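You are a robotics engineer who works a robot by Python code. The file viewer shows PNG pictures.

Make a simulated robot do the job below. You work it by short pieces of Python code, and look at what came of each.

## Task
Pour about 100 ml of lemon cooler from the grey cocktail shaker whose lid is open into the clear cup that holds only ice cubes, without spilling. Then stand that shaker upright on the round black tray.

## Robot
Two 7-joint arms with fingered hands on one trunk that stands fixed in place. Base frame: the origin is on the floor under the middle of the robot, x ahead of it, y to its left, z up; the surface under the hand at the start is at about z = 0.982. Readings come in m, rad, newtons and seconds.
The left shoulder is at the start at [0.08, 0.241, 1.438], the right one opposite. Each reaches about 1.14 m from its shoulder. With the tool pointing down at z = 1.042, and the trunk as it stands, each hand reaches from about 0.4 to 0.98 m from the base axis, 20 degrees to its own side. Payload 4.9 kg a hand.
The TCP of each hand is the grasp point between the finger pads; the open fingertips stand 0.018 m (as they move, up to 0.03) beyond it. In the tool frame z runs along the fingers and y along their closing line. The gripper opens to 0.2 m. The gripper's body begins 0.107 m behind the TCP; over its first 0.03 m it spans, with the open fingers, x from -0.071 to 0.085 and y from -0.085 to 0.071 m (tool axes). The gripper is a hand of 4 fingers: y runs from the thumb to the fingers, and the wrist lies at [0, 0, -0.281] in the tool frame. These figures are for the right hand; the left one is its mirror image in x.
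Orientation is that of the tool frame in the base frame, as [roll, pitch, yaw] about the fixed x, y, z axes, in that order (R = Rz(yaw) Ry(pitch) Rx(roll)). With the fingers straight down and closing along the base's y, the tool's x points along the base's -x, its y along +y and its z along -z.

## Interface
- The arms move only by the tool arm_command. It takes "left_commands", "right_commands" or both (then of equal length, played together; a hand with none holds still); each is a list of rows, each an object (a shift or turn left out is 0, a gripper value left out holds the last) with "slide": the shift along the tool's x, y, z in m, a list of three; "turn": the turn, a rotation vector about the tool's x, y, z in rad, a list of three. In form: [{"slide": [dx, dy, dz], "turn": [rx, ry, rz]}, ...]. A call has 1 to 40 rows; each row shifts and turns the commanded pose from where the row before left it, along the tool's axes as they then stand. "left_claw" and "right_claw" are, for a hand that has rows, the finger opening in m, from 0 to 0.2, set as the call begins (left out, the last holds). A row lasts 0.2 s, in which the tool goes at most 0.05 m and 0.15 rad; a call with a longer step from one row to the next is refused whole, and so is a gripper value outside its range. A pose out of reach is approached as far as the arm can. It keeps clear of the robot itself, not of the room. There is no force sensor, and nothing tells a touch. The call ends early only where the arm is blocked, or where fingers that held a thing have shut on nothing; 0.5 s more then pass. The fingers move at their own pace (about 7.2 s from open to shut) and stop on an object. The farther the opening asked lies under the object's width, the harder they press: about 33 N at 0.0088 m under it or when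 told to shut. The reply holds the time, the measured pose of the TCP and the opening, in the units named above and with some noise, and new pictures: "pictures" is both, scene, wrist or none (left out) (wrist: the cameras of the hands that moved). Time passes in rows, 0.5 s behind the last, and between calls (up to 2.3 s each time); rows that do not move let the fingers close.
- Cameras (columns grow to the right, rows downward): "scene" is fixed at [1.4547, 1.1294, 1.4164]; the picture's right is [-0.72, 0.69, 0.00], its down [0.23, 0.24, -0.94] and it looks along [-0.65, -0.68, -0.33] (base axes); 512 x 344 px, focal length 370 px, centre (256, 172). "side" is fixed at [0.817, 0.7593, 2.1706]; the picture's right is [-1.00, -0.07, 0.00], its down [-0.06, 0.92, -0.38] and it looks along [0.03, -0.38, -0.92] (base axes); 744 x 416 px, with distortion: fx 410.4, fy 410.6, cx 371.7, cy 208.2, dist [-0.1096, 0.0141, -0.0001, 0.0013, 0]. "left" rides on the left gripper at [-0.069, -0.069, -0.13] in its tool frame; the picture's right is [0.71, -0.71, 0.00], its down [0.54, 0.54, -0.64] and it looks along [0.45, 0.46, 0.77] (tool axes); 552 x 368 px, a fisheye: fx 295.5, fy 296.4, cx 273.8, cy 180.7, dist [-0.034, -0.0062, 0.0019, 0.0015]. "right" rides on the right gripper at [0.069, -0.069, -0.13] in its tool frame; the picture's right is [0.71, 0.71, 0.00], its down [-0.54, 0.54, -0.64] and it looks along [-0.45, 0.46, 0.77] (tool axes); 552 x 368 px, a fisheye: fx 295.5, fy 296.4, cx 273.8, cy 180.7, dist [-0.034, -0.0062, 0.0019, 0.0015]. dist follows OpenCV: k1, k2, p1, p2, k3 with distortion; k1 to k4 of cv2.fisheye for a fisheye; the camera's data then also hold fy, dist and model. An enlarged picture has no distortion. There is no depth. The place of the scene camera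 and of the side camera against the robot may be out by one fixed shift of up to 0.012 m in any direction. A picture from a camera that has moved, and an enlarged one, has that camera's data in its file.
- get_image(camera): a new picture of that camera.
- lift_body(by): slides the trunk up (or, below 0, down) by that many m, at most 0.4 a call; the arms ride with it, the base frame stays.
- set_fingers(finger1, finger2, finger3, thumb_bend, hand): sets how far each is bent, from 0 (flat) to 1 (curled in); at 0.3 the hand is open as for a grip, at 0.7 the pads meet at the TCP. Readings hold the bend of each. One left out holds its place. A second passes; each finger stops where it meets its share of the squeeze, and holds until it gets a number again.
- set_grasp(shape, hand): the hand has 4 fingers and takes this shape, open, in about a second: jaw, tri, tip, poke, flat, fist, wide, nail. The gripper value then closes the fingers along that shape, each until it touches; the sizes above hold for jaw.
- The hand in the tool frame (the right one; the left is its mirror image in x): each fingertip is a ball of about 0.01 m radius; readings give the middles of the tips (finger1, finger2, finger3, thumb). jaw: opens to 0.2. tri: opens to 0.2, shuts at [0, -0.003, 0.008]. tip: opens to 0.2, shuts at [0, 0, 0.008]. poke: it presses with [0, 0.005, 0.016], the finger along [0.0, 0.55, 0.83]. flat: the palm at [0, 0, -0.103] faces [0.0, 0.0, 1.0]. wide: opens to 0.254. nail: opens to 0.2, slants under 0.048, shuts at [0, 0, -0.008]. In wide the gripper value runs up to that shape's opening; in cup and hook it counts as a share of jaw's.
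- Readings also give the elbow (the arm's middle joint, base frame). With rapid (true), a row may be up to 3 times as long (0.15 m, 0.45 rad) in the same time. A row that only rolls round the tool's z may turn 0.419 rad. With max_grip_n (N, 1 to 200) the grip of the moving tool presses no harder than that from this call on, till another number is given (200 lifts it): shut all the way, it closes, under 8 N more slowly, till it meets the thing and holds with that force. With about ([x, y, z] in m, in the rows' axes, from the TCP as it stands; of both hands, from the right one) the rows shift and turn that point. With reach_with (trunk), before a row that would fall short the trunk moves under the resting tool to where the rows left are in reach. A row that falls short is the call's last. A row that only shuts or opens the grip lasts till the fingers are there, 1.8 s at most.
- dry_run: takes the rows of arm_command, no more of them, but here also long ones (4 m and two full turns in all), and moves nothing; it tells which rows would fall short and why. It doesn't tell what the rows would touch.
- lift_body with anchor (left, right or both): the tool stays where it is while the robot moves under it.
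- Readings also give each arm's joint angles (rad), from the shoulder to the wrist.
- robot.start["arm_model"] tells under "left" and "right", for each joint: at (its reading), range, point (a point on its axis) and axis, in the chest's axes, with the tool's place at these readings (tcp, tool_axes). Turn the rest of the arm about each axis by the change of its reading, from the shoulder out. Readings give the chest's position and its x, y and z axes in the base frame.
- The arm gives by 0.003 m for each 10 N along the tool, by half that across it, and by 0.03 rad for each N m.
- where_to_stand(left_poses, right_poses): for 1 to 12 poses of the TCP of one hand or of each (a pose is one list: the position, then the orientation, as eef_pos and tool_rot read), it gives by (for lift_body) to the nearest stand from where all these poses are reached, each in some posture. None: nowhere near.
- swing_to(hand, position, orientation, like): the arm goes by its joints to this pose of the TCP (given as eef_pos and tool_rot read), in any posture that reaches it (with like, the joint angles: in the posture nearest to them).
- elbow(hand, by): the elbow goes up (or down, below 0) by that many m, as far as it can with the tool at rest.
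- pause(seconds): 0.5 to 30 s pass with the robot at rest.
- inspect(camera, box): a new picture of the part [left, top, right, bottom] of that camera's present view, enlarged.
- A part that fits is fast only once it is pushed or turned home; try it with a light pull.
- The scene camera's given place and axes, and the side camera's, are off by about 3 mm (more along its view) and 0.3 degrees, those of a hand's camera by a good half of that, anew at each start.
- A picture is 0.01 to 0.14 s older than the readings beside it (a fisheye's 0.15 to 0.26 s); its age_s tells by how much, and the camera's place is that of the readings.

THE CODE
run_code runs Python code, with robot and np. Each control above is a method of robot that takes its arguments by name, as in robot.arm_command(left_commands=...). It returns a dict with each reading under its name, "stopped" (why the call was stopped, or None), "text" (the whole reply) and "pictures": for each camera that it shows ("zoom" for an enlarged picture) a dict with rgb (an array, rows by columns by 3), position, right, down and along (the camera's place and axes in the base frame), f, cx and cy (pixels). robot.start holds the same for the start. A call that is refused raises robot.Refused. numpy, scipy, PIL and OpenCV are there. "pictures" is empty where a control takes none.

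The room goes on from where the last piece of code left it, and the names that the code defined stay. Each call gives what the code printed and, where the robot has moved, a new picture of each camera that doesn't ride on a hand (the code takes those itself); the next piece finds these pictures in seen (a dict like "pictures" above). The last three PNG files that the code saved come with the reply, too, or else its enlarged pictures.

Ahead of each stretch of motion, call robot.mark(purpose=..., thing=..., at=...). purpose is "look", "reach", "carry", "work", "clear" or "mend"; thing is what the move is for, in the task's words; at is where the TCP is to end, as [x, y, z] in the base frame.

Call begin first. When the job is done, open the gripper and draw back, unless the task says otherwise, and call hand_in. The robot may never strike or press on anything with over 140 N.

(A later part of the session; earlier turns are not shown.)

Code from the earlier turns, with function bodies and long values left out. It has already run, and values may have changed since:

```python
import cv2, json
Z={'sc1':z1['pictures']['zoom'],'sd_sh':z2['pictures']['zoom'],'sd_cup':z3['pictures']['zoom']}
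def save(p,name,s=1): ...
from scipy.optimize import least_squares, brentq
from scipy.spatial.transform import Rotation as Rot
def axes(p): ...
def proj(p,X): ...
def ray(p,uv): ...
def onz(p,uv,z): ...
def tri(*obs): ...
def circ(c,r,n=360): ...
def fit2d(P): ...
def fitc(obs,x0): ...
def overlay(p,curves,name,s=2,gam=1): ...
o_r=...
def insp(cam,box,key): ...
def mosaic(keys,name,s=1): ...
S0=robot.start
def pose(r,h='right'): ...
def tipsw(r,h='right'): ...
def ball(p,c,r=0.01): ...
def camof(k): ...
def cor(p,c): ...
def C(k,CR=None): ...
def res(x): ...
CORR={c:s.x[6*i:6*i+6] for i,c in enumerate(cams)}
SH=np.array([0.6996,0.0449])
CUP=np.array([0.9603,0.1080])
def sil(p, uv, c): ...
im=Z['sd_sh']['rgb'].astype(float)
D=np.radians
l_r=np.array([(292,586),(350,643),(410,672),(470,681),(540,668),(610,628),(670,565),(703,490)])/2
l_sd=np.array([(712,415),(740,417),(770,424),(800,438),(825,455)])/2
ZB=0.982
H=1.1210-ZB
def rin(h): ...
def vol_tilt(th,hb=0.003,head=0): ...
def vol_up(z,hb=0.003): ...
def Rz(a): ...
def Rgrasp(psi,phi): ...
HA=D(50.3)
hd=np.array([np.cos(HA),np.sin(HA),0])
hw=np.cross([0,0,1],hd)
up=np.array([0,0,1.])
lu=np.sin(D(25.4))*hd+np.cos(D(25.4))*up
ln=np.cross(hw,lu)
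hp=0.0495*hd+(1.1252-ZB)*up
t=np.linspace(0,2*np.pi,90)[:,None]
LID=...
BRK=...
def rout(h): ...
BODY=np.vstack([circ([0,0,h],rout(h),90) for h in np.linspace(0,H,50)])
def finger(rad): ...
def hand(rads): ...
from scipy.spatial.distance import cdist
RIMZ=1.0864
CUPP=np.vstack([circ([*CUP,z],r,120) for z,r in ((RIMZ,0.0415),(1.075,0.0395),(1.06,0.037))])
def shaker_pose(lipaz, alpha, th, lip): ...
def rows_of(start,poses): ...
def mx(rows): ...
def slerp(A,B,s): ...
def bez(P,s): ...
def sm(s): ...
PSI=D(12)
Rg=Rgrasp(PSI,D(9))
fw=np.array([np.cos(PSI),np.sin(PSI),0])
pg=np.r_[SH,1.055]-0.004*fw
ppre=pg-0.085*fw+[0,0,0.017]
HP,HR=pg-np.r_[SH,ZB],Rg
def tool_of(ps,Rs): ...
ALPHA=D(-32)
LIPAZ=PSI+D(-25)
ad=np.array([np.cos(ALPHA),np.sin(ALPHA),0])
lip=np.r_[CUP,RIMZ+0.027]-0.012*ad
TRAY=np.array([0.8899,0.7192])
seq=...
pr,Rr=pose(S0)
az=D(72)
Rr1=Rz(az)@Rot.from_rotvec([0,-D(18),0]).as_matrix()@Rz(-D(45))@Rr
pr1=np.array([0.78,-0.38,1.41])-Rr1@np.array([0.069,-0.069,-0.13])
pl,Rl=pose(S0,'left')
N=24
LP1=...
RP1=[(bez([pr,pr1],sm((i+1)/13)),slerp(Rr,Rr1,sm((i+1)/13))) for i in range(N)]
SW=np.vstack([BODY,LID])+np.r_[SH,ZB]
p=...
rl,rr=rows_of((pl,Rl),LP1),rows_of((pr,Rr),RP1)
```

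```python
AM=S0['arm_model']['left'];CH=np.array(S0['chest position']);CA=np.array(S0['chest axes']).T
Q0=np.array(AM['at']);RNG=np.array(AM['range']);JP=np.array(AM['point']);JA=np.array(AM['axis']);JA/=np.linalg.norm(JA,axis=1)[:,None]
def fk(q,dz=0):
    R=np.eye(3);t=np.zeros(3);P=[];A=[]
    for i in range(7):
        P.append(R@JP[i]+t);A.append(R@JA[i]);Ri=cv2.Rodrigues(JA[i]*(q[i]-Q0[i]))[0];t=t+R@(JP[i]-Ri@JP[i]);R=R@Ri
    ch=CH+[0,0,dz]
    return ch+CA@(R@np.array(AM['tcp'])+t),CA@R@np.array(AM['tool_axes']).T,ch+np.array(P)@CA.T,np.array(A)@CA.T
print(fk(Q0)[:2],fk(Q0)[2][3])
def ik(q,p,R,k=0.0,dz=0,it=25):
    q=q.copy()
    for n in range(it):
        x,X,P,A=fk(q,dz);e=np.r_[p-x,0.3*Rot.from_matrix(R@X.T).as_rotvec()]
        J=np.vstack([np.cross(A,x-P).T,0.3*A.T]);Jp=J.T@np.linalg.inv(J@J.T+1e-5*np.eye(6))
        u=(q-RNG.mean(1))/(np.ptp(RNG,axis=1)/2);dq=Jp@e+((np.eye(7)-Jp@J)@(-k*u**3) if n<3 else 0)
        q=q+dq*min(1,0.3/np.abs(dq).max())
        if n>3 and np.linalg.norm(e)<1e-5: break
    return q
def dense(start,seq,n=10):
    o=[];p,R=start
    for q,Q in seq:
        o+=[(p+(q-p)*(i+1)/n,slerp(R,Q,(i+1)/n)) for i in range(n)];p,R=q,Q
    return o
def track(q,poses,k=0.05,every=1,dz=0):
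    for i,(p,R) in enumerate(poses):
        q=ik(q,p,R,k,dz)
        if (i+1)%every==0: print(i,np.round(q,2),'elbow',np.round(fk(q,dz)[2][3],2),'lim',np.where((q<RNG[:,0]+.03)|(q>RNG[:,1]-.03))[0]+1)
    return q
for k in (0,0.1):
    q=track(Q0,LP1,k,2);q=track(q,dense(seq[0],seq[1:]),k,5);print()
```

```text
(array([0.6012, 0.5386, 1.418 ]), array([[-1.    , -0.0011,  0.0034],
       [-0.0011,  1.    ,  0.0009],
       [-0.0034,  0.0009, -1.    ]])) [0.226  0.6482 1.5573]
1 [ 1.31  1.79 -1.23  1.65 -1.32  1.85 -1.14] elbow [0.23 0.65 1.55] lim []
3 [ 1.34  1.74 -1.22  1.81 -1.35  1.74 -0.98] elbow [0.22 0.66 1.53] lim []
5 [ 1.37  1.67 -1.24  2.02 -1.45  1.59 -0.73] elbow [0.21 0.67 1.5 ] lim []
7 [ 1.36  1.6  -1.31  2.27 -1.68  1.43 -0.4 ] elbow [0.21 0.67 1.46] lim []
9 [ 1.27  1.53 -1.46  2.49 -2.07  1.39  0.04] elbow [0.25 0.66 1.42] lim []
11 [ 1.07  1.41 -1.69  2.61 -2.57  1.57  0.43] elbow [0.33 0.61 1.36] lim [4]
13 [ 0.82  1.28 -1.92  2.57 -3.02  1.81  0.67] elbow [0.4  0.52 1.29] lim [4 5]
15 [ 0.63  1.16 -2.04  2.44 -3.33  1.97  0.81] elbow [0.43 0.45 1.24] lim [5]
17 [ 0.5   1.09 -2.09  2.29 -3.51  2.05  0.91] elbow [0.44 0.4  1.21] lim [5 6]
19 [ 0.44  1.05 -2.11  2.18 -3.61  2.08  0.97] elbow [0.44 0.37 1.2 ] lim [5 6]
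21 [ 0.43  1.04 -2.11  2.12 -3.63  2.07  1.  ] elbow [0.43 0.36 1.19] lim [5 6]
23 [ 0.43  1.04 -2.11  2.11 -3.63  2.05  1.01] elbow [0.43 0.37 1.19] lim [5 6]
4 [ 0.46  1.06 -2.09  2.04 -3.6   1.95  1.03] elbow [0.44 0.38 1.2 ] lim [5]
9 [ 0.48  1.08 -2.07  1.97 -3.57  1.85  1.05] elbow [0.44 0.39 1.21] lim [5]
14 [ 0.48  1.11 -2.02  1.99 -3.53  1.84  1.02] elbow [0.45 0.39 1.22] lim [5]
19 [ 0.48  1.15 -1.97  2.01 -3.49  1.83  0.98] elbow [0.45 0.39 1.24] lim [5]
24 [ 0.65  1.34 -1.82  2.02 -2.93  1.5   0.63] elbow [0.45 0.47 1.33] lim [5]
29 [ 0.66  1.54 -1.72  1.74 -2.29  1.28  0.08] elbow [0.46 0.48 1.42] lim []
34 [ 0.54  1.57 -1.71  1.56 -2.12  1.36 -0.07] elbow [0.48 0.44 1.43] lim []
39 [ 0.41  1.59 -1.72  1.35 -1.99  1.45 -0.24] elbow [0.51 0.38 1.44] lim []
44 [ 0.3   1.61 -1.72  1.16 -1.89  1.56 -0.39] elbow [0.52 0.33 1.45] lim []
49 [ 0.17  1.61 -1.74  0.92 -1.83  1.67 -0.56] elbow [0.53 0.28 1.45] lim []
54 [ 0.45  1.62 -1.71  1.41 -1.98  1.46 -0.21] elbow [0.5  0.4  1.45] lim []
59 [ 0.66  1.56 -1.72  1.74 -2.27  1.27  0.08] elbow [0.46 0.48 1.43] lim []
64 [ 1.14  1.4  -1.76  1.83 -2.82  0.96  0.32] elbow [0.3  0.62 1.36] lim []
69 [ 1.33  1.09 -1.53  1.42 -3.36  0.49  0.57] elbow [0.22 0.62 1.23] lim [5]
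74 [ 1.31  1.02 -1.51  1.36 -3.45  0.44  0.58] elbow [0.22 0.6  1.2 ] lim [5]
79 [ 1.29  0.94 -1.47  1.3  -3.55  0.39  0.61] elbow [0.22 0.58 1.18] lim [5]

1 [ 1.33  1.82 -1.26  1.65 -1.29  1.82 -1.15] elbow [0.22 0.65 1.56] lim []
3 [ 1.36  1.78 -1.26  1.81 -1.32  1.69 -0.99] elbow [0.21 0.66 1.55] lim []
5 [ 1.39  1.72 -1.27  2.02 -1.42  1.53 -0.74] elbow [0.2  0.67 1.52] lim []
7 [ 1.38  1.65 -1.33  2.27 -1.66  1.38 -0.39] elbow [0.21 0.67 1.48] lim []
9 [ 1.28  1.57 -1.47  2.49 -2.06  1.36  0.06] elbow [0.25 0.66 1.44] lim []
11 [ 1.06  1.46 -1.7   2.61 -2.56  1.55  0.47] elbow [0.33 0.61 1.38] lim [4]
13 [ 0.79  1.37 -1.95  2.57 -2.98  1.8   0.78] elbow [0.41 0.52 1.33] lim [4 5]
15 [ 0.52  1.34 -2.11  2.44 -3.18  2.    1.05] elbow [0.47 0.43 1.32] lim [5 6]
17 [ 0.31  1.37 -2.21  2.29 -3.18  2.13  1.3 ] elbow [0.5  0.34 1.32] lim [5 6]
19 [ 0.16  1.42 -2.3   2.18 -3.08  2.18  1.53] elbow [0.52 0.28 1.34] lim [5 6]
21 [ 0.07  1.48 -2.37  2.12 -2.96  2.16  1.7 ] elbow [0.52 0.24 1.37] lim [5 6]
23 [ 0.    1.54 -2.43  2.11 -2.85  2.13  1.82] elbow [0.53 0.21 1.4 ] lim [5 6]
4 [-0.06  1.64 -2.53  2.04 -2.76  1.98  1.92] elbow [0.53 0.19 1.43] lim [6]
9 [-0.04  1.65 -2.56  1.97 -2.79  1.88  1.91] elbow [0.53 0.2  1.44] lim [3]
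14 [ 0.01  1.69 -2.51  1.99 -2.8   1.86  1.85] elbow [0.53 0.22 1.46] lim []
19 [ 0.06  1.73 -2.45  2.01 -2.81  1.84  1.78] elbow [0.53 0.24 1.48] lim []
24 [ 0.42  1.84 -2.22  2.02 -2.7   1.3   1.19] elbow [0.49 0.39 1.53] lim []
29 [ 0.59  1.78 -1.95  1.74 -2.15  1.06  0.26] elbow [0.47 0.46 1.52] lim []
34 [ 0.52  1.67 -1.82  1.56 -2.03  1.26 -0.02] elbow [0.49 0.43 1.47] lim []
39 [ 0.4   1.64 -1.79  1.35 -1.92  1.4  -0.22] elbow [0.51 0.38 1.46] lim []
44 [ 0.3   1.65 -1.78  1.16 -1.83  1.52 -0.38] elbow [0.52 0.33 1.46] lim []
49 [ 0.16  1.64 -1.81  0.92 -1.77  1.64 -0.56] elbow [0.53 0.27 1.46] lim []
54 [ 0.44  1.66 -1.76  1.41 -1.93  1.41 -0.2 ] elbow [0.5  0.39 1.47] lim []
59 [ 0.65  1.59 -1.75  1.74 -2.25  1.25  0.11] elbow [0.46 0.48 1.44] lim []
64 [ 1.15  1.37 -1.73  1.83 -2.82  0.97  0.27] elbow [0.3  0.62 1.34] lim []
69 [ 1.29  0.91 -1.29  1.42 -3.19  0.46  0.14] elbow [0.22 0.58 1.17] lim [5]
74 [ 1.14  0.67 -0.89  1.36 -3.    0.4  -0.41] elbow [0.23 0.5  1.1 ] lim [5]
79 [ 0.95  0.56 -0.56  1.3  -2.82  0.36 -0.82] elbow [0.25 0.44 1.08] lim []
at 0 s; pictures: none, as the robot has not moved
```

```python
PSI=D(11);fw=np.array([np.cos(PSI),np.sin(PSI),0])
qg0=np.array([0.5,1.0,-1.95,1.97,-0.55,-1.8,-0.6])
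cands=[Rgrasp(PSI,D(9))@Rz(k*np.pi/2) for k in range(4)]
kk=int(np.argmin([Rot.from_matrix(c.T@fk(qg0)[1]).magnitude() for c in cands]));Rg=cands[kk];print(kk,'cam',Rg@[-.069,-.069,-.13])
pg=np.r_[SH,1.055]-0.004*fw
HP,HR=pg-np.r_[SH,ZB],Rg
def appr(d,psi,z): return np.r_[SH-d*np.array([np.cos(psi),np.sin(psi)]),z],Rgrasp(psi,D(9))@Rz(kk*np.pi/2)
ppre,Rpre=appr(0.095,D(-3),1.078)
qpre=ik(qg0,ppre,Rpre);print(qpre)
seq=[(pg,Rg),(pg+[0.03,0,0.06],Rg),tool_of(*shaker_pose(LIPAZ,ALPHA,D(50),lip-0.03*ad+[0,0,0.03])),tool_of(*shaker_pose(LIPAZ,ALPHA,D(70),lip)),tool_of(*shaker_pose(LIPAZ,ALPHA,D(88),lip)),tool_of(*shaker_pose(LIPAZ,ALPHA,D(50),lip-0.03*ad+[0,0,0.04])),tool_of(np.r_[TRAY,1.08],Rz(D(10))),tool_of(np.r_[TRAY,1.004],Rz(D(10)))]
track(qpre,dense((ppre,Rpre),seq),0.03,10)
qs=ik(Q0,pl,Rl);HF=hand([.09]*4)[::3];SWs=SW[::12]
def jpath(x,ss): return [bez([qs,x[:7],x[7:14],x[14:],qpre],s) for s in ss]
x0=np.concatenate([qs+(qpre-qs)*k/4 for k in (1,2,3)])
def cost(x):
    Qs=np.array(jpath(x,np.linspace(0,1,21)));F=[fk(q) for q in Qs];P=np.array([f[0] for f in F])
    W=np.array([Rot.from_matrix(b[1]@a[1].T).as_rotvec() for a,b in zip(F,F[1:])])
    o=[np.diff(P,axis=0).ravel()*1.0,W.ravel()*0.25,np.diff(Qs,axis=0).ravel()*0.08,np.diff(P,2,axis=0).ravel()*2]
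    o.append(np.maximum(0,np.maximum(RNG[:,0]+.1-Qs,Qs-RNG[:,1]+.1)).ravel())
    o.append([2*max(0,min(0.09,0.035+0.3*np.linalg.norm(f[0]-ppre))-(cdist(f[0]+HF@f[1].T,SWs).min()-.011)) for f in F])
    return np.concatenate(o)
sol=least_squares(cost,x0,max_nfev=40)
N=30
Qs=jpath(sol.x,[0.35*(i+1)/N+0.65*sm((i+1)/N) for i in range(N)]);LP1=[fk(q)[:2] for q in Qs];LP1=[(p,Rot.from_matrix(R).as_matrix()) for p,R in LP1];LP1[-1]=(ppre,Rpre)
RP1=[(bez([pr,pr1],sm((i+1)/14)),slerp(Rr,Rr1,sm((i+1)/14))) for i in range(N)]
for i,((p,R),(q,Q)) in enumerate(zip(LP1,RP1)):
    g=max(0.152,0.2-0.0278*0.2*i);F=p+hand([g/2+.01]*4)@R.T;cam=p+R@[-.069,-.069,-.13];G=q+hand([.11]*4)@Q.T
    print(i,p,np.round(Qs[i],2),'low',round(F[:,2].min()-.011,3),'sh',round(cdist(F,SW).min()-.011,3),'rt',round(cdist(np.vstack([F,cam]),G).min(),3),np.round(R[:,2],2))
rl,rr=rows_of((pl,Rl),LP1),rows_of((pr,Rr),RP1);print(mx(rl),mx(rr))
print(robot.dry_run(left_commands=rows_of((pl,Rl),LP1+seq),right_commands=rows_of((pr,Rr),RP1+[RP1[-1]]*len(seq)))['text'])
```

```text
3 cam [-0.1447  0.0713  0.0203]
[ 0.7069  1.0858 -2.2641  2.2708 -0.6332 -1.722  -0.6253]
9 [ 0.64  0.82 -1.95  1.97 -0.67 -1.67 -0.78] elbow [0.36 0.4  1.12] lim []
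19 [ 0.65  0.73 -1.75  2.02 -0.67 -1.58 -1.  ] elbow [0.34 0.39 1.1 ] lim []
29 [ 0.65  1.14 -1.34  1.74  0.58 -1.55 -1.83] elbow [0.43 0.46 1.26] lim []
39 [ 0.41  1.34 -1.37  1.35  0.85 -1.67 -1.97] elbow [0.5  0.38 1.34] lim []
49 [ 0.17  1.48 -1.44  0.91  1.02 -1.8  -2.2 ] elbow [0.53 0.28 1.4 ] lim []
59 [ 0.67  1.31 -1.48  1.74  0.72 -1.45 -1.69] elbow [0.44 0.48 1.33] lim []
69 [ 1.3   0.92 -1.3   1.42 -0.03 -0.44 -1.44] elbow [0.21 0.58 1.18] lim []
79 [ 1.25  0.8  -1.24  1.29 -0.17 -0.32 -1.42] elbow [0.22 0.54 1.14] lim []
0 [0.6086 0.5355 1.4091] [ 1.32  1.82 -1.26  1.61 -1.28  1.84 -1.17] low 1.387 sh 0.364 rt 0.373 [ 0.01 -0.02 -1.  ]
1 [0.6092 0.527  1.4022] [ 1.33  1.84 -1.29  1.63 -1.24  1.78 -1.14] low 1.376 sh 0.356 rt 0.375 [ 0.02 -0.06 -1.  ]
2 [0.6097 0.5166 1.3942] [ 1.36  1.86 -1.32  1.65 -1.19  1.71 -1.11] low 1.363 sh 0.346 rt 0.38 [ 0.04 -0.09 -0.99]
3 [0.61   0.5043 1.3853] [ 1.38  1.88 -1.36  1.68 -1.13  1.63 -1.07] low 1.349 sh 0.334 rt 0.387 [ 0.06 -0.14 -0.99]
4 [0.6102 0.4904 1.3754] [ 1.4   1.9  -1.4   1.71 -1.07  1.54 -1.03] low 1.333 sh 0.322 rt 0.397 [ 0.08 -0.18 -0.98]
5 [0.6104 0.4749 1.3647] [ 1.43  1.93 -1.45  1.75 -1.01  1.43 -1.  ] low 1.316 sh 0.308 rt 0.408 [ 0.11 -0.23 -0.97]
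6 [0.6107 0.4581 1.3528] [ 1.45  1.95 -1.49  1.79 -0.95  1.32 -0.96] low 1.299 sh 0.293 rt 0.419 [ 0.14 -0.29 -0.95]
7 [0.6112 0.4401 1.3398] [ 1.47  1.98 -1.54  1.84 -0.9   1.2  -0.93] low 1.281 sh 0.277 rt 0.431 [ 0.18 -0.34 -0.92]
8 [0.6119 0.4212 1.3256] [ 1.49  2.   -1.59  1.89 -0.84  1.08 -0.9 ] low 1.261 sh 0.26 rt 0.442 [ 0.22 -0.39 -0.89]
9 [0.6128 0.4016 1.3104] [ 1.5   2.01 -1.64  1.95 -0.79  0.94 -0.87] low 1.241 sh 0.242 rt 0.45 [ 0.26 -0.44 -0.86]
10 [0.614  0.3813 1.2942] [ 1.51  2.02 -1.7   2.01 -0.74  0.8  -0.85] low 1.22 sh 0.224 rt 0.454 [ 0.31 -0.49 -0.82]
11 [0.6153 0.3606 1.2776] [ 1.51  2.02 -1.76  2.07 -0.69  0.65 -0.83] low 1.199 sh 0.206 rt 0.455 [ 0.37 -0.53 -0.77]
12 [0.6166 0.3395 1.261 ] [ 1.51  2.02 -1.82  2.13 -0.66  0.5  -0.81] low 1.178 sh 0.188 rt 0.451 [ 0.42 -0.56 -0.71]
13 [0.6178 0.3181 1.2447] [ 1.49  2.   -1.88  2.19 -0.62  0.34 -0.8 ] low 1.159 sh 0.171 rt 0.442 [ 0.48 -0.58 -0.66]
14 [0.6187 0.2967 1.2293] [ 1.47  1.97 -1.94  2.25 -0.6   0.17 -0.79] low 1.14 sh 0.156 rt 0.43 [ 0.54 -0.59 -0.59]
15 [0.6193 0.2752 1.2148] [ 1.45  1.94 -2.    2.3  -0.58  0.01 -0.78] low 1.124 sh 0.14 rt 0.419 [ 0.6  -0.59 -0.53]
16 [0.6193 0.254  1.2013] [ 1.41  1.89 -2.06  2.35 -0.56 -0.16 -0.77] low 1.11 sh 0.125 rt 0.4 [ 0.66 -0.58 -0.48]
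17 [0.6189 0.2331 1.1887] [ 1.36  1.84 -2.12  2.39 -0.55 -0.33 -0.76] low 1.097 sh 0.111 rt 0.381 [ 0.71 -0.56 -0.42]
18 [0.6179 0.2128 1.1768] [ 1.31  1.78 -2.17  2.42 -0.54 -0.5  -0.76] low 1.085 sh 0.098 rt 0.364 [ 0.76 -0.53 -0.37]
19 [0.6166 0.1931 1.1652] [ 1.26  1.71 -2.22  2.45 -0.54 -0.66 -0.75] low 1.075 sh 0.086 rt 0.349 [ 0.8  -0.5  -0.33]
20 [0.6151 0.174  1.1539] [ 1.2   1.64 -2.26  2.46 -0.54 -0.81 -0.74] low 1.065 sh 0.074 rt 0.336 [ 0.84 -0.46 -0.3 ]
21 [0.6135 0.1555 1.1427] [ 1.14  1.57 -2.29  2.47 -0.55 -0.96 -0.73] low 1.055 sh 0.064 rt 0.324 [ 0.87 -0.41 -0.27]
22 [0.6119 0.1376 1.1318] [ 1.07  1.49 -2.31  2.46 -0.56 -1.1  -0.72] low 1.046 sh 0.056 rt 0.314 [ 0.9  -0.37 -0.25]
23 [0.6104 0.1205 1.1214] [ 1.01  1.42 -2.32  2.45 -0.57 -1.23 -0.7 ] low 1.038 sh 0.051 rt 0.306 [ 0.92 -0.32 -0.23]
24 [0.6091 0.1044 1.1117] [ 0.94  1.34 -2.33  2.42 -0.58 -1.35 -0.69] low 1.03 sh 0.045 rt 0.299 [ 0.94 -0.27 -0.21]
25 [0.6079 0.0897 1.1028] [ 0.88  1.28 -2.32  2.39 -0.59 -1.45 -0.67] low 1.023 sh 0.041 rt 0.294 [ 0.96 -0.22 -0.2 ]
26 [0.6069 0.0766 1.0949] [ 0.83  1.22 -2.31  2.36 -0.6  -1.54 -0.66] low 1.017 sh 0.039 rt 0.289 [ 0.97 -0.17 -0.18]
27 [0.606  0.0655 1.0881] [ 0.78  1.16 -2.3   2.33 -0.61 -1.62 -0.65] low 1.012 sh 0.039 rt 0.287 [ 0.98 -0.13 -0.17]
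28 [0.6053 0.0565 1.0824] [ 0.74  1.12 -2.28  2.3  -0.62 -1.68 -0.63] low 1.008 sh 0.039 rt 0.285 [ 0.98 -0.09 -0.16]
29 [0.6047 0.0499 1.078 ] [ 0.71  1.09 -2.26  2.27 -0.63 -1.72 -0.63] low 1.004 sh 0.04 rt 0.284 [ 0.99 -0.05 -0.16]
(np.float64(0.026902097391617044), np.float64(0.1153725312883599)) (np.float64(0.027522062880705616), np.float64(0.060095737869952995))
left hand would fall short: row 23, 24, 25, 26, 27, 28, 29, 30, 31, 32, 33, 34, 35, 36, 37, 38 (row 23: joint 1, 5 at its end (1 is at the shoulder); short by 0.015 m and 0.07 rad; another posture of the arm reaches the last pose; with reach_with the robot looks for a place from which the rows are in reach)
left fingertips at the last pose, as now bent (base frame): [[0.854, 0.787, 1.0], [0.909, 0.642, 1.0], [0.932, 0.65, 1.153], [0.876, 0.796, 1.153]]
right fingertips at the last pose, as now bent (base frame): [[0.725, -0.298, 1.286], [0.77, -0.158, 1.334], [0.917, -0.206, 1.334], [0.872, -0.346, 1.286]]
at 0 s; pictures: scene, side
```

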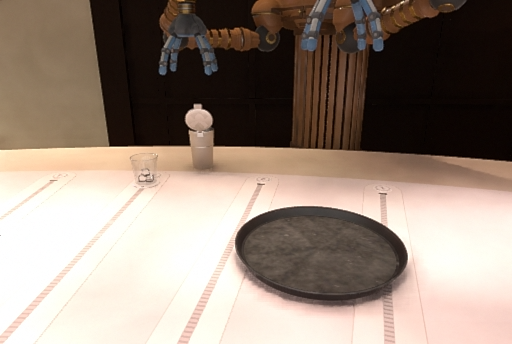

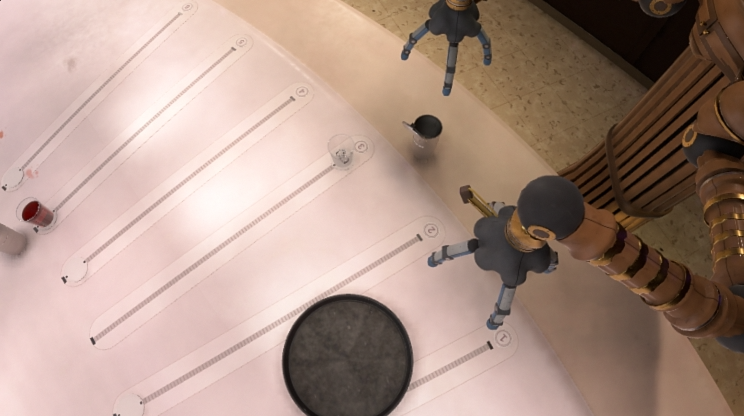

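```python
G0=pr+hand([.11]*4)@Rr.T
for s_ in np.linspace(0,1,11):
    f=fk(qs+(qpre-qs)*s_);F=f[0]+hand([.11]*4)@f[1].T
    print(round(s_,1),f[0],'sh',round(cdist(F,SW).min()-.011,3),'rt',round(cdist(F,G0).min()-.022,3),'low',round(F[:,2].min()-.011,3))
def make(ez):
    def cost2(x):
        Qs=np.array(jpath(x,np.linspace(0,1,11)))
        E=np.array([fk(q)[2][3][2] for q in Qs]);tgt=np.interp(np.arange(11),[0,5,10],[E[0],ez,E[-1]])
        return np.r_[cost(x),0.6*(E-tgt)]
    sol=least_squares(cost2,x0,max_nfev=12)
    Qs=jpath(sol.x,[0.35*(i+1)/N+0.65*sm((i+1)/N) for i in range(N)]);L=[fk(q)[:2] for q in Qs];L=[(p,Rot.from_matrix(R).as_matrix()) for p,R in L];L[-1]=(ppre,Rpre)
    return Qs,L
VAR={}
for ez in (1.5,1.42,1.35,1.28):
    VAR[ez]=Qs,L=make(ez);P=np.array([pl]+[p for p,_ in L]);i=int(np.argmin(np.abs(np.array(Qs)[:,5])))
    print(ez,'len',np.linalg.norm(np.diff(P,axis=0),axis=1).sum(),mx(rows_of((pl,Rl),L)),i,Qs[i],L[i][0])
    print(robot.dry_run(left_commands=rows_of((pl,Rl),L+seq),right_commands=rows_of((pr,Rr),RP1+[RP1[-1]]*len(seq)))['text'].split('\n')[0])
```

```text
0.0 [0.6079 0.542  1.4147] sh 0.372 rt 0.355 low 1.395
0.1 [0.6835 0.4374 1.3459] sh 0.244 rt 0.24 low 1.302
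0.2 [0.7332 0.3215 1.301 ] sh 0.144 rt 0.138 low 1.232
0.3 [0.7598 0.2104 1.2781] sh 0.081 rt 0.073 low 1.186
0.4 [0.7698 0.1174 1.2703] sh 0.052 rt 0.055 low 1.16
0.5 [0.7694 0.05   1.2668] sh -0.008 rt 0.03 low 1.147
0.6 [0.7621 0.0098 1.2564] sh 0.015 rt 0.011 low 1.136
0.7 [ 0.7469 -0.0061  1.2308] sh -0.009 rt 0.01 low 1.117
0.8 [ 0.7189 -0.0023  1.188 ] sh -0.009 rt 0.037 low 1.084
0.9 [0.6724 0.0172 1.1332] sh -0.001 rt 0.087 low 1.039
1.0 [0.6047 0.0499 1.078 ] sh 0.061 rt 0.148 low 0.989
1.5 len 0.5994253197489817 (np.float64(0.02732988155773306), np.float64(0.12057833516565371)) 16 [ 1.5146  1.6405 -2.019   2.2956 -0.7126 -0.0527 -0.8144] [0.6219 0.2547 1.1915]
every row is in reach
1.42 len 0.6004653756656595 (np.float64(0.027532797350927805), np.float64(0.12282030844235291)) 16 [ 1.5693  1.4983 -2.0023  2.2706 -0.7988  0.0021 -0.8391] [0.623  0.2537 1.1859]
every row is in reach
1.35 len 0.6018671507364155 (np.float64(0.027662894695324788), np.float64(0.12586038350254472)) 16 [ 1.6173  1.3739 -1.9889  2.2491 -0.8676  0.0568 -0.8616] [0.6237 0.2521 1.181 ]
every row is in reach
1.28 len 0.6039481070797785 (np.float64(0.02779085729893132), np.float64(0.1299517589743497)) 17 [ 1.6386  1.2283 -2.0632  2.2631 -0.926  -0.0566 -0.8933] [0.6232 0.2264 1.1635]
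every row is in reach
at 0 s; pictures: scene, side
```

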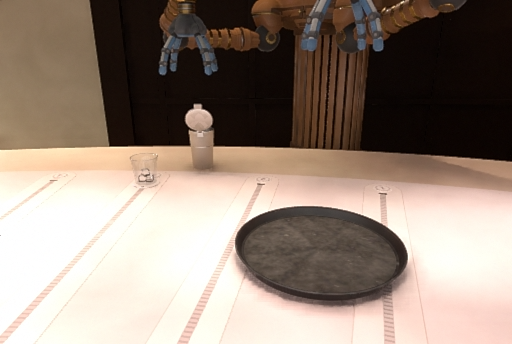

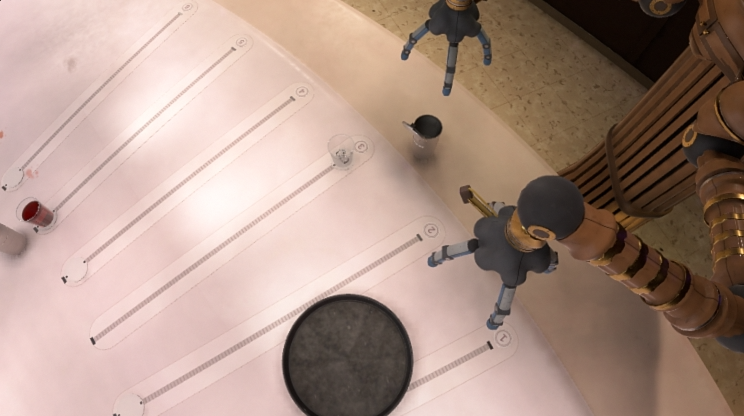

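```python
Qs,L=VAR[1.35]
cl=[cdist(p+hand([max(0.152,0.2-0.0278*0.2*i)/2+.01]*4)@R.T,SW).min()-.011 for i,(p,R) in enumerate(L)]
print(min(cl),min((p+hand([.086]*4)@R.T)[:,2].min()-.011 for p,R in L));assert min(cl)>0.03
robot.mark(purpose='reach',thing='grey cocktail shaker whose lid is open',at=[float(v) for v in pg])
r=robot.arm_command(left_commands=rows_of((pl,Rl),L),right_commands=rows_of((pr,Rr),RP1),left_claw=0.153,pictures='wrist')
print(r['text']);CMD=L[-1]
def err(r):
    p,R=pose(r,'left');print('err',p-CMD[0],Rot.from_matrix(R@CMD[1].T).as_rotvec(),r['stopped'])
err(r);print(tipsw(r,'left'));Rpre_=r
Z['l1']=r['pictures']['left'];Z['r1']=r['pictures']['right']
cs=[circ([*SH,ZB],.037,60),circ([*SH,1.121],.044,60),circ([*CUP,RIMZ],.041,40)]
overlay(C('l1'),cs,'a.png');overlay(C('r1'),cs,'b.png')
```

```text
0.036552171926982874 1.0044042979072418
clock: 8.2
left_eef_pos: [0.6047, 0.0475, 1.0799]
left_tool_rot: [-1.793, -0.768, -1.468]
left_grip_width: 0.1503
left_shape: jaw
left_bend: [0.4, 0.4, 0.4, 0.4]
left_fingertips: [[-0.0864, -0.0001, 0.0084], [-0.0004, 0.0852, 0.0082], [0.0858, -0.0003, 0.0078], [-0.0005, -0.0861, 0.0079]]
left_joint angles: [1.054, 0.737, -2.239, 2.283, -0.822, -1.421, -0.986]
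left_elbow: [0.2487, 0.4722, 1.0915]
right_eef_pos: [0.8203, -0.2538, 1.3184]
right_tool_rot: [2.915, 0.219, -2.696]
right_grip_width: 0.1999
right_shape: jaw
right_bend: [0.3, 0.3, 0.3, 0.3]
right_fingertips: [[0.1096, 0.0001, 0.0081], [0.0, 0.1093, 0.0083], [-0.1096, 0.0, 0.0076], [0.0004, -0.1096, 0.0074]]
right_joint angles: [0.738, 1.573, -1.216, 1.33, 1.677, -1.663, -1.421]
right_elbow: [0.4371, -0.5133, 1.4513]
left joints allow a turn about the tool's z of: [3.142, -4.363]
right joints allow a turn about the tool's z of: [4.712, -1.571]
trunk travel left (down, up): [-0.456, 0.384]
chest position: [0.0064, -0.0015, 1.4369]
chest axes: [[1.0, 0.0, -0.0043], [0.0, 1.0, 0.0007], [0.0043, -0.0007, 1.0]]
err [-0.     -0.0024  0.0019] [ 0.005   0.0019 -0.0013] None
[[ 0.6066  0.109   1.0186]
 [ 0.6    -0.012   1.0185]
 [ 0.6188 -0.0141  1.1385]
 [ 0.6253  0.1074  1.1387]]
at 8 s; pictures: scene, side, a.png, b.png
```

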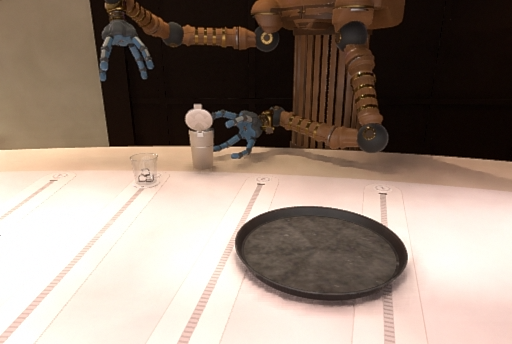

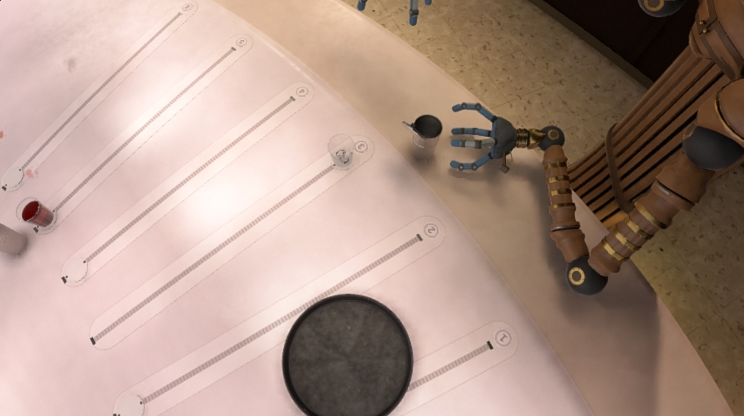

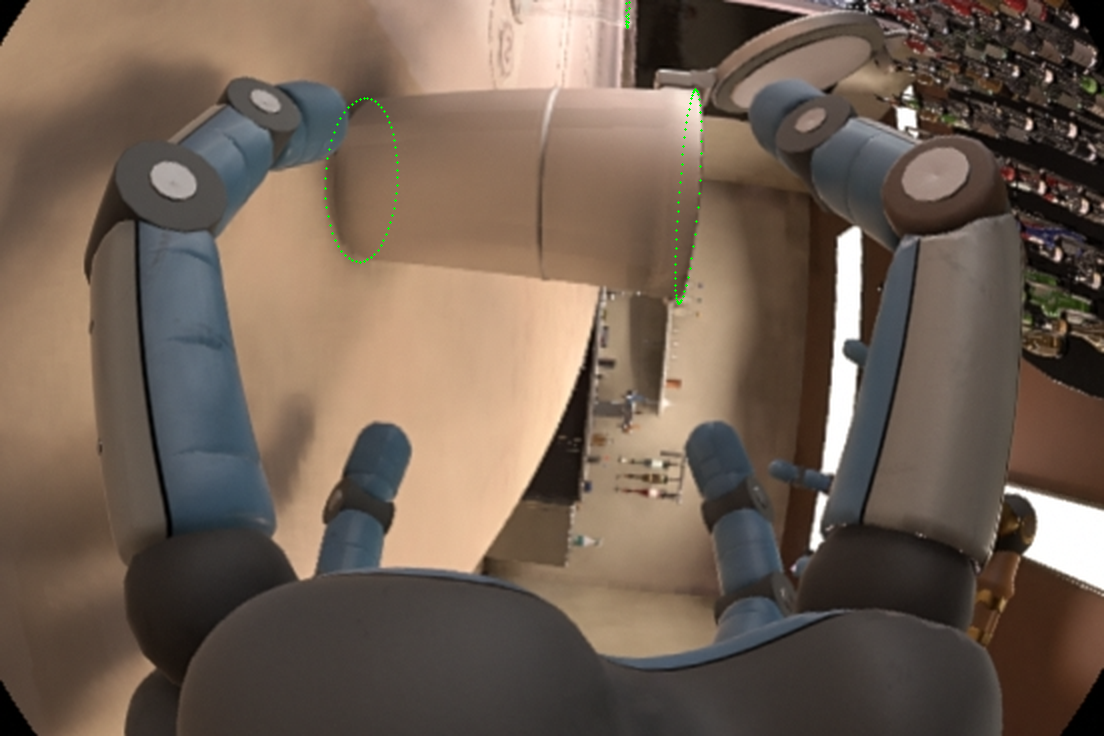

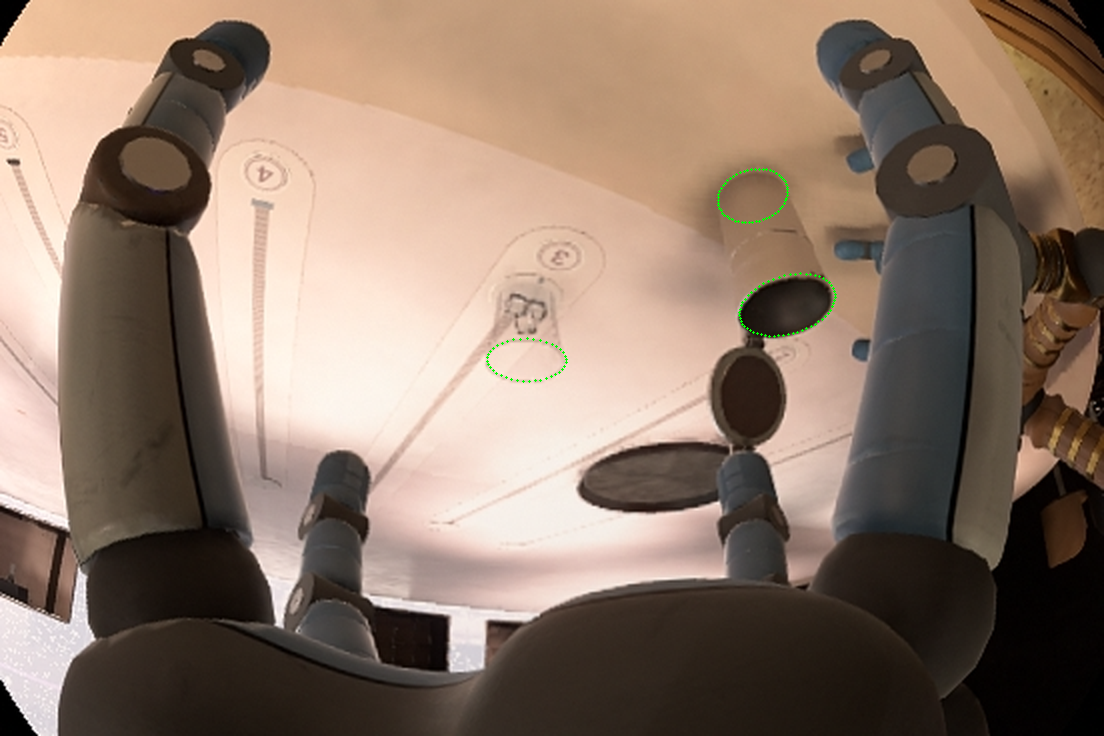

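```python
insp('side',[440,90,530,185],'sd_l2');insp('scene',[205,100,285,170],'sc_l2')
p2,R2=pose(r,'left')
def finger(rad):
    B=np.array([0.057,-0.108]);Ls=[0.0619,0.0419,0.026]
    def pts(a):
        an=[a[0],a[0]-a[1],a[0]-1.66*a[1]];return np.vstack([B,B+np.cumsum([[l*np.sin(t),l*np.cos(t)] for l,t in zip(Ls,an)],axis=0)])
    a=least_squares(lambda a:pts(a)[3]-[rad,0.008],[0.6,0.5]).x;Q=pts(a)
    return np.vstack([np.linspace(Q[i],Q[i+1],10) for i in range(3)])
for rad in (.11,.086,.075,.067): print(rad,finger(rad)[[9,19,29]].ravel())
F=p2+hand([.086]*4)@R2.T
overlay(C('sd_l2'),[F]+[ball(C('sd_l2'),c) for c in tipsw(r,'left')],'a.png');overlay(C('sc_l2'),[F]+[ball(C('sc_l2'),c) for c in tipsw(r,'left')],'b.png')
insp('left',[155,25,365,165],'l_sh1');overlay(C('l_sh1'),[circ([*SH,ZB],.037,90),circ([*SH,1.121],.0442,90),circ([*SH,1.0635],.0415,90)],'c.png')
print('edge',onz(cor(seen['side'],CORR['side']),[(480,104),(560,172),(620,240),(660,295)],0.982))
q=np.array(r['left_joint angles']);print(fk(q)[0],fk(q)[2][3])
def appr(d,psi,z,phi): return np.r_[SH-d*np.array([np.cos(psi),np.sin(psi)]),z],Rgrasp(psi,phi)@Rz(kk*np.pi/2)
pg,Rg=appr(0.006,D(9),1.056,D(12))
for k in (0,0.1): track(q,dense(CMD,[(pg,Rg)]),k,5);track(qpre,dense(CMD,[(pg,Rg)]),k,5)
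```

```text
0.11 [ 0.0926 -0.0573  0.1062 -0.0177  0.11    0.008 ]
0.086 [ 0.0938 -0.0582  0.0952 -0.0163  0.086   0.008 ]
0.075 [ 0.0912 -0.0564  0.0878 -0.0146  0.075   0.008 ]
0.067 [ 0.0884 -0.0547  0.0819 -0.0133  0.067   0.008 ]
edge [[ 0.4999 -0.1581  0.982 ]
 [ 0.2416  0.0947  0.982 ]
 [ 0.0699  0.322   0.982 ]
 [-0.0353  0.4922  0.982 ]]
[0.5998 0.0492 1.082 ] [0.2471 0.4694 1.0897]
4 [ 0.96  0.64 -2.06  2.15 -0.78 -1.43 -1.02] elbow [0.25 0.43 1.07] lim []
9 [ 0.82  0.56 -1.86  2.02 -0.77 -1.44 -1.06] elbow [0.26 0.38 1.05] lim []
4 [ 0.65  1.03 -2.14  2.15 -0.55 -1.73 -0.64] elbow [0.4  0.44 1.19] lim []
9 [ 0.58  0.99 -2.02  2.02 -0.48 -1.74 -0.66] elbow [0.4  0.41 1.18] lim []
4 [ 0.98  0.62 -2.07  2.15 -0.79 -1.41 -1.04] elbow [0.24 0.42 1.06] lim []
9 [ 0.88  0.45 -1.83  2.02 -0.82 -1.36 -1.14] elbow [0.23 0.36 1.03] lim []
4 [ 0.81  0.82 -2.08  2.15 -0.69 -1.58 -0.86] elbow [0.32 0.44 1.12] lim []
9 [ 0.8   0.59 -1.87  2.02 -0.75 -1.47 -1.03] elbow [0.28 0.39 1.06] lim []
at 8 s; pictures: a.png, b.png, c.png
```

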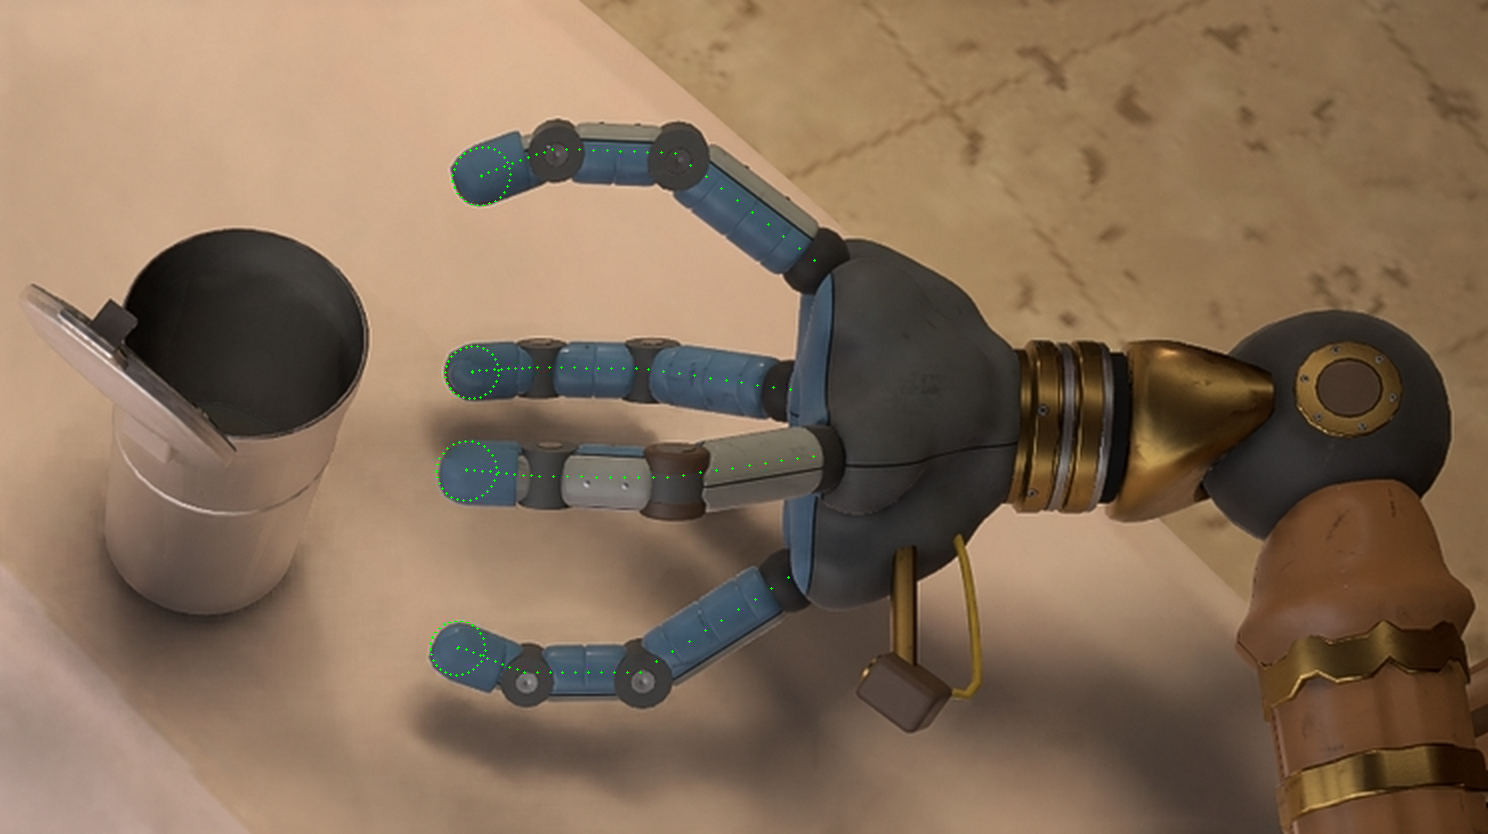

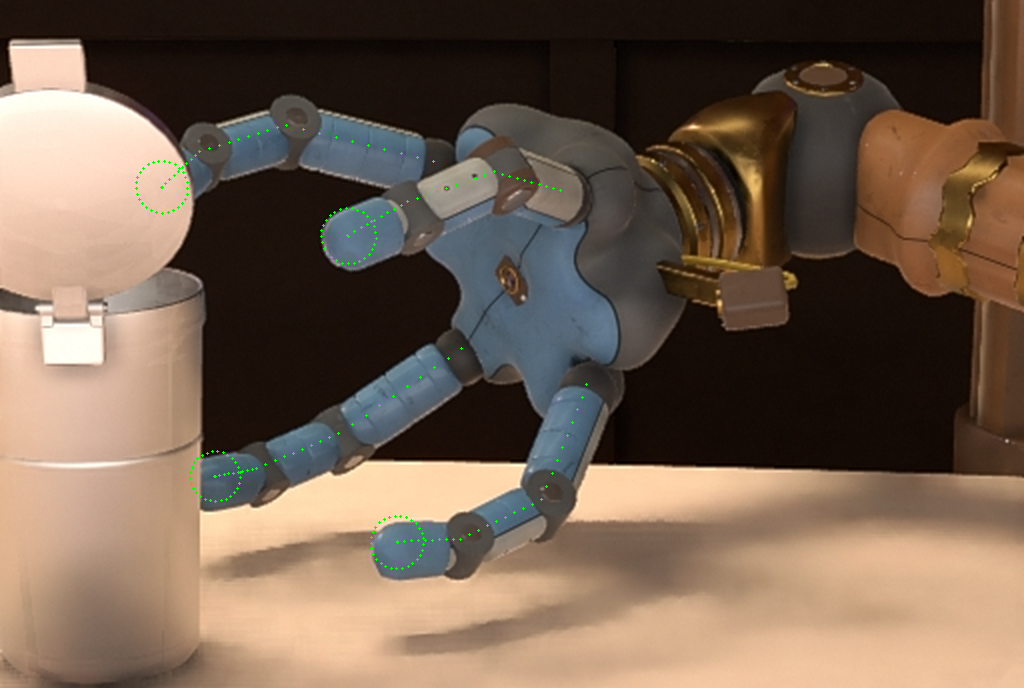

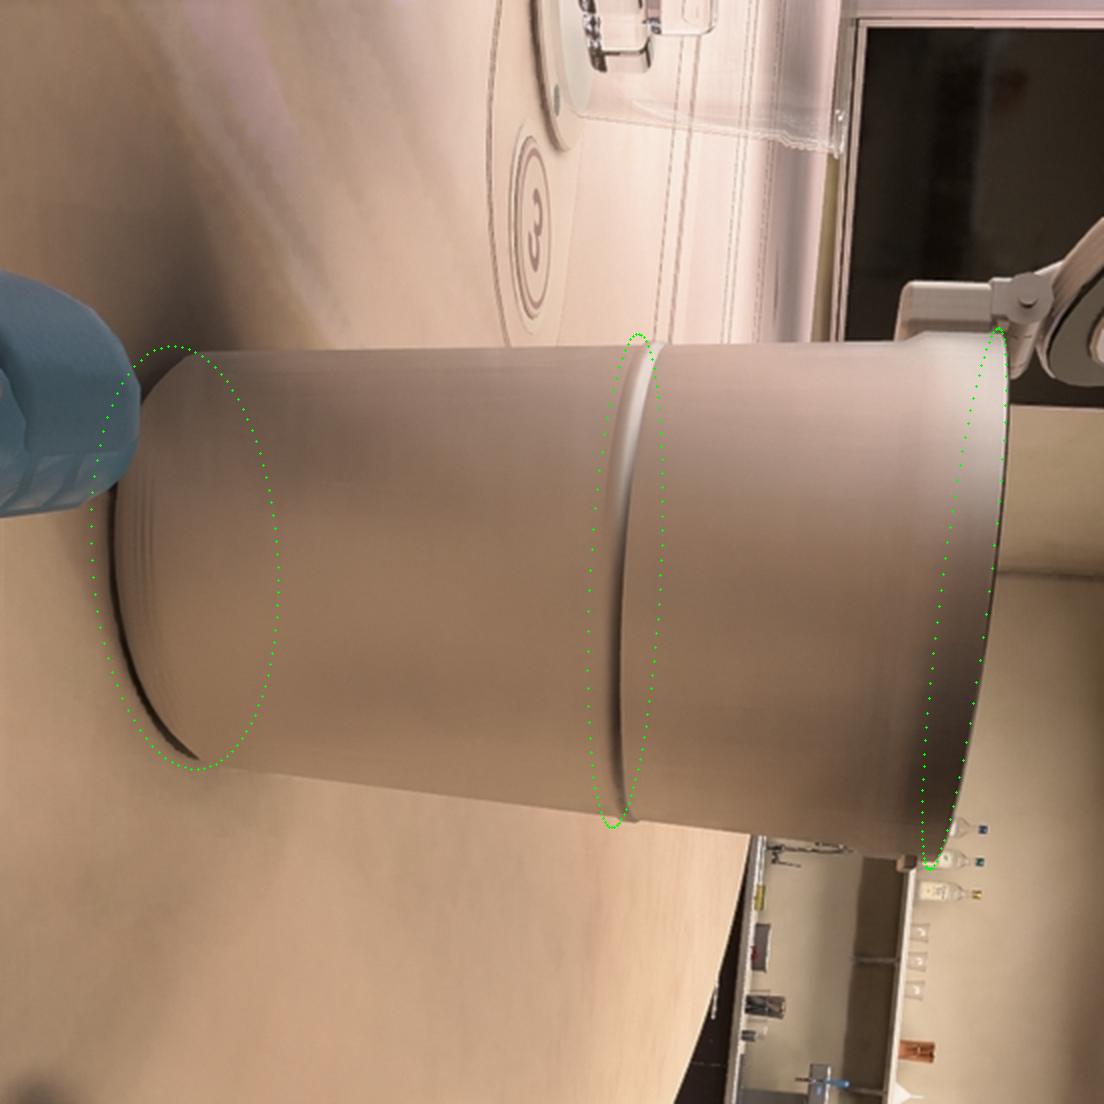

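```python
robot.mark(purpose='reach',thing='grey cocktail shaker whose lid is open',at=[0.6937,0.044,1.058])
r=robot.elbow(hand='left',by=0.15);print(r['left_elbow'],r['left_joint angles']);err(r)
assert r['left_elbow'][2]>1.19
CMD=pose(r,'left')
n=10;L=[]
p0,R0=appr(0.095,D(-3),1.078,D(9))
for i in range(n):
    s_=0.3*(i+1)/n+0.7*sm((i+1)/n)
    p,R=appr(0.095-0.089*s_,D(-3+12*s_),1.078-0.0135*s_,D(9+3*s_));w=max(0,1-2.5*s_)
    L.append((p+w*(CMD[0]-p0),R))
print([round(cdist(p+hand([.086]*4)@R.T,SW).min()-.0105,4) for p,R in L])
rows=rows_of(CMD,L);t_=robot.dry_run(left_commands=rows)['text'];print(t_);assert t_.startswith('every')
r=robot.arm_command(left_commands=rows,pictures='wrist');CMD=L[-1];err(r);print(r['left_elbow'],r['left_joint angles']);print(tipsw(r,'left'),np.linalg.norm(tipsw(r,'left')[:,:2]-SH,axis=1))
Z['l2']=r['pictures']['left'];R_open=r
overlay(C('l2'),cs,'a.png');save(insp('side',[395,95,485,180],'sd_g'),'b.png',2);save(insp('scene',[172,110,252,180],'sc_g'),'c.png',2)
```

```text
[0.4254, 0.4504, 1.2398] [0.62, 1.169, -2.297, 2.281, -0.578, -1.808, -0.531]
err [-0.0008 -0.0036  0.0002] [ 0.0022  0.0001 -0.0019] None
[np.float64(0.0414), np.float64(0.0358), np.float64(0.029), np.float64(0.0222), np.float64(0.0156), np.float64(0.0105), np.float64(0.0076), np.float64(0.0068), np.float64(0.0073), np.float64(0.0082)]
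every row is in reach
left fingertips at the last pose, as now bent (base frame): [[0.68, 0.105, 1.003], [0.699, -0.015, 1.003], [0.724, -0.011, 1.122], [0.704, 0.109, 1.122]]
err [-0.0004  0.0025 -0.0003] [-0.0007 -0.0017  0.001 ] None
[0.4043, 0.4149, 1.1793] [0.597, 0.995, -2.012, 2.054, -0.489, -1.754, -0.679]
[[ 0.6794  0.1062  1.0027]
 [ 0.6983 -0.0135  1.0033]
 [ 0.7228 -0.01    1.1222]
 [ 0.7036  0.1102  1.1217]] [0.0645 0.0584 0.0596 0.0654]
at 12 s; pictures: scene, side, a.png, b.png, c.png
```

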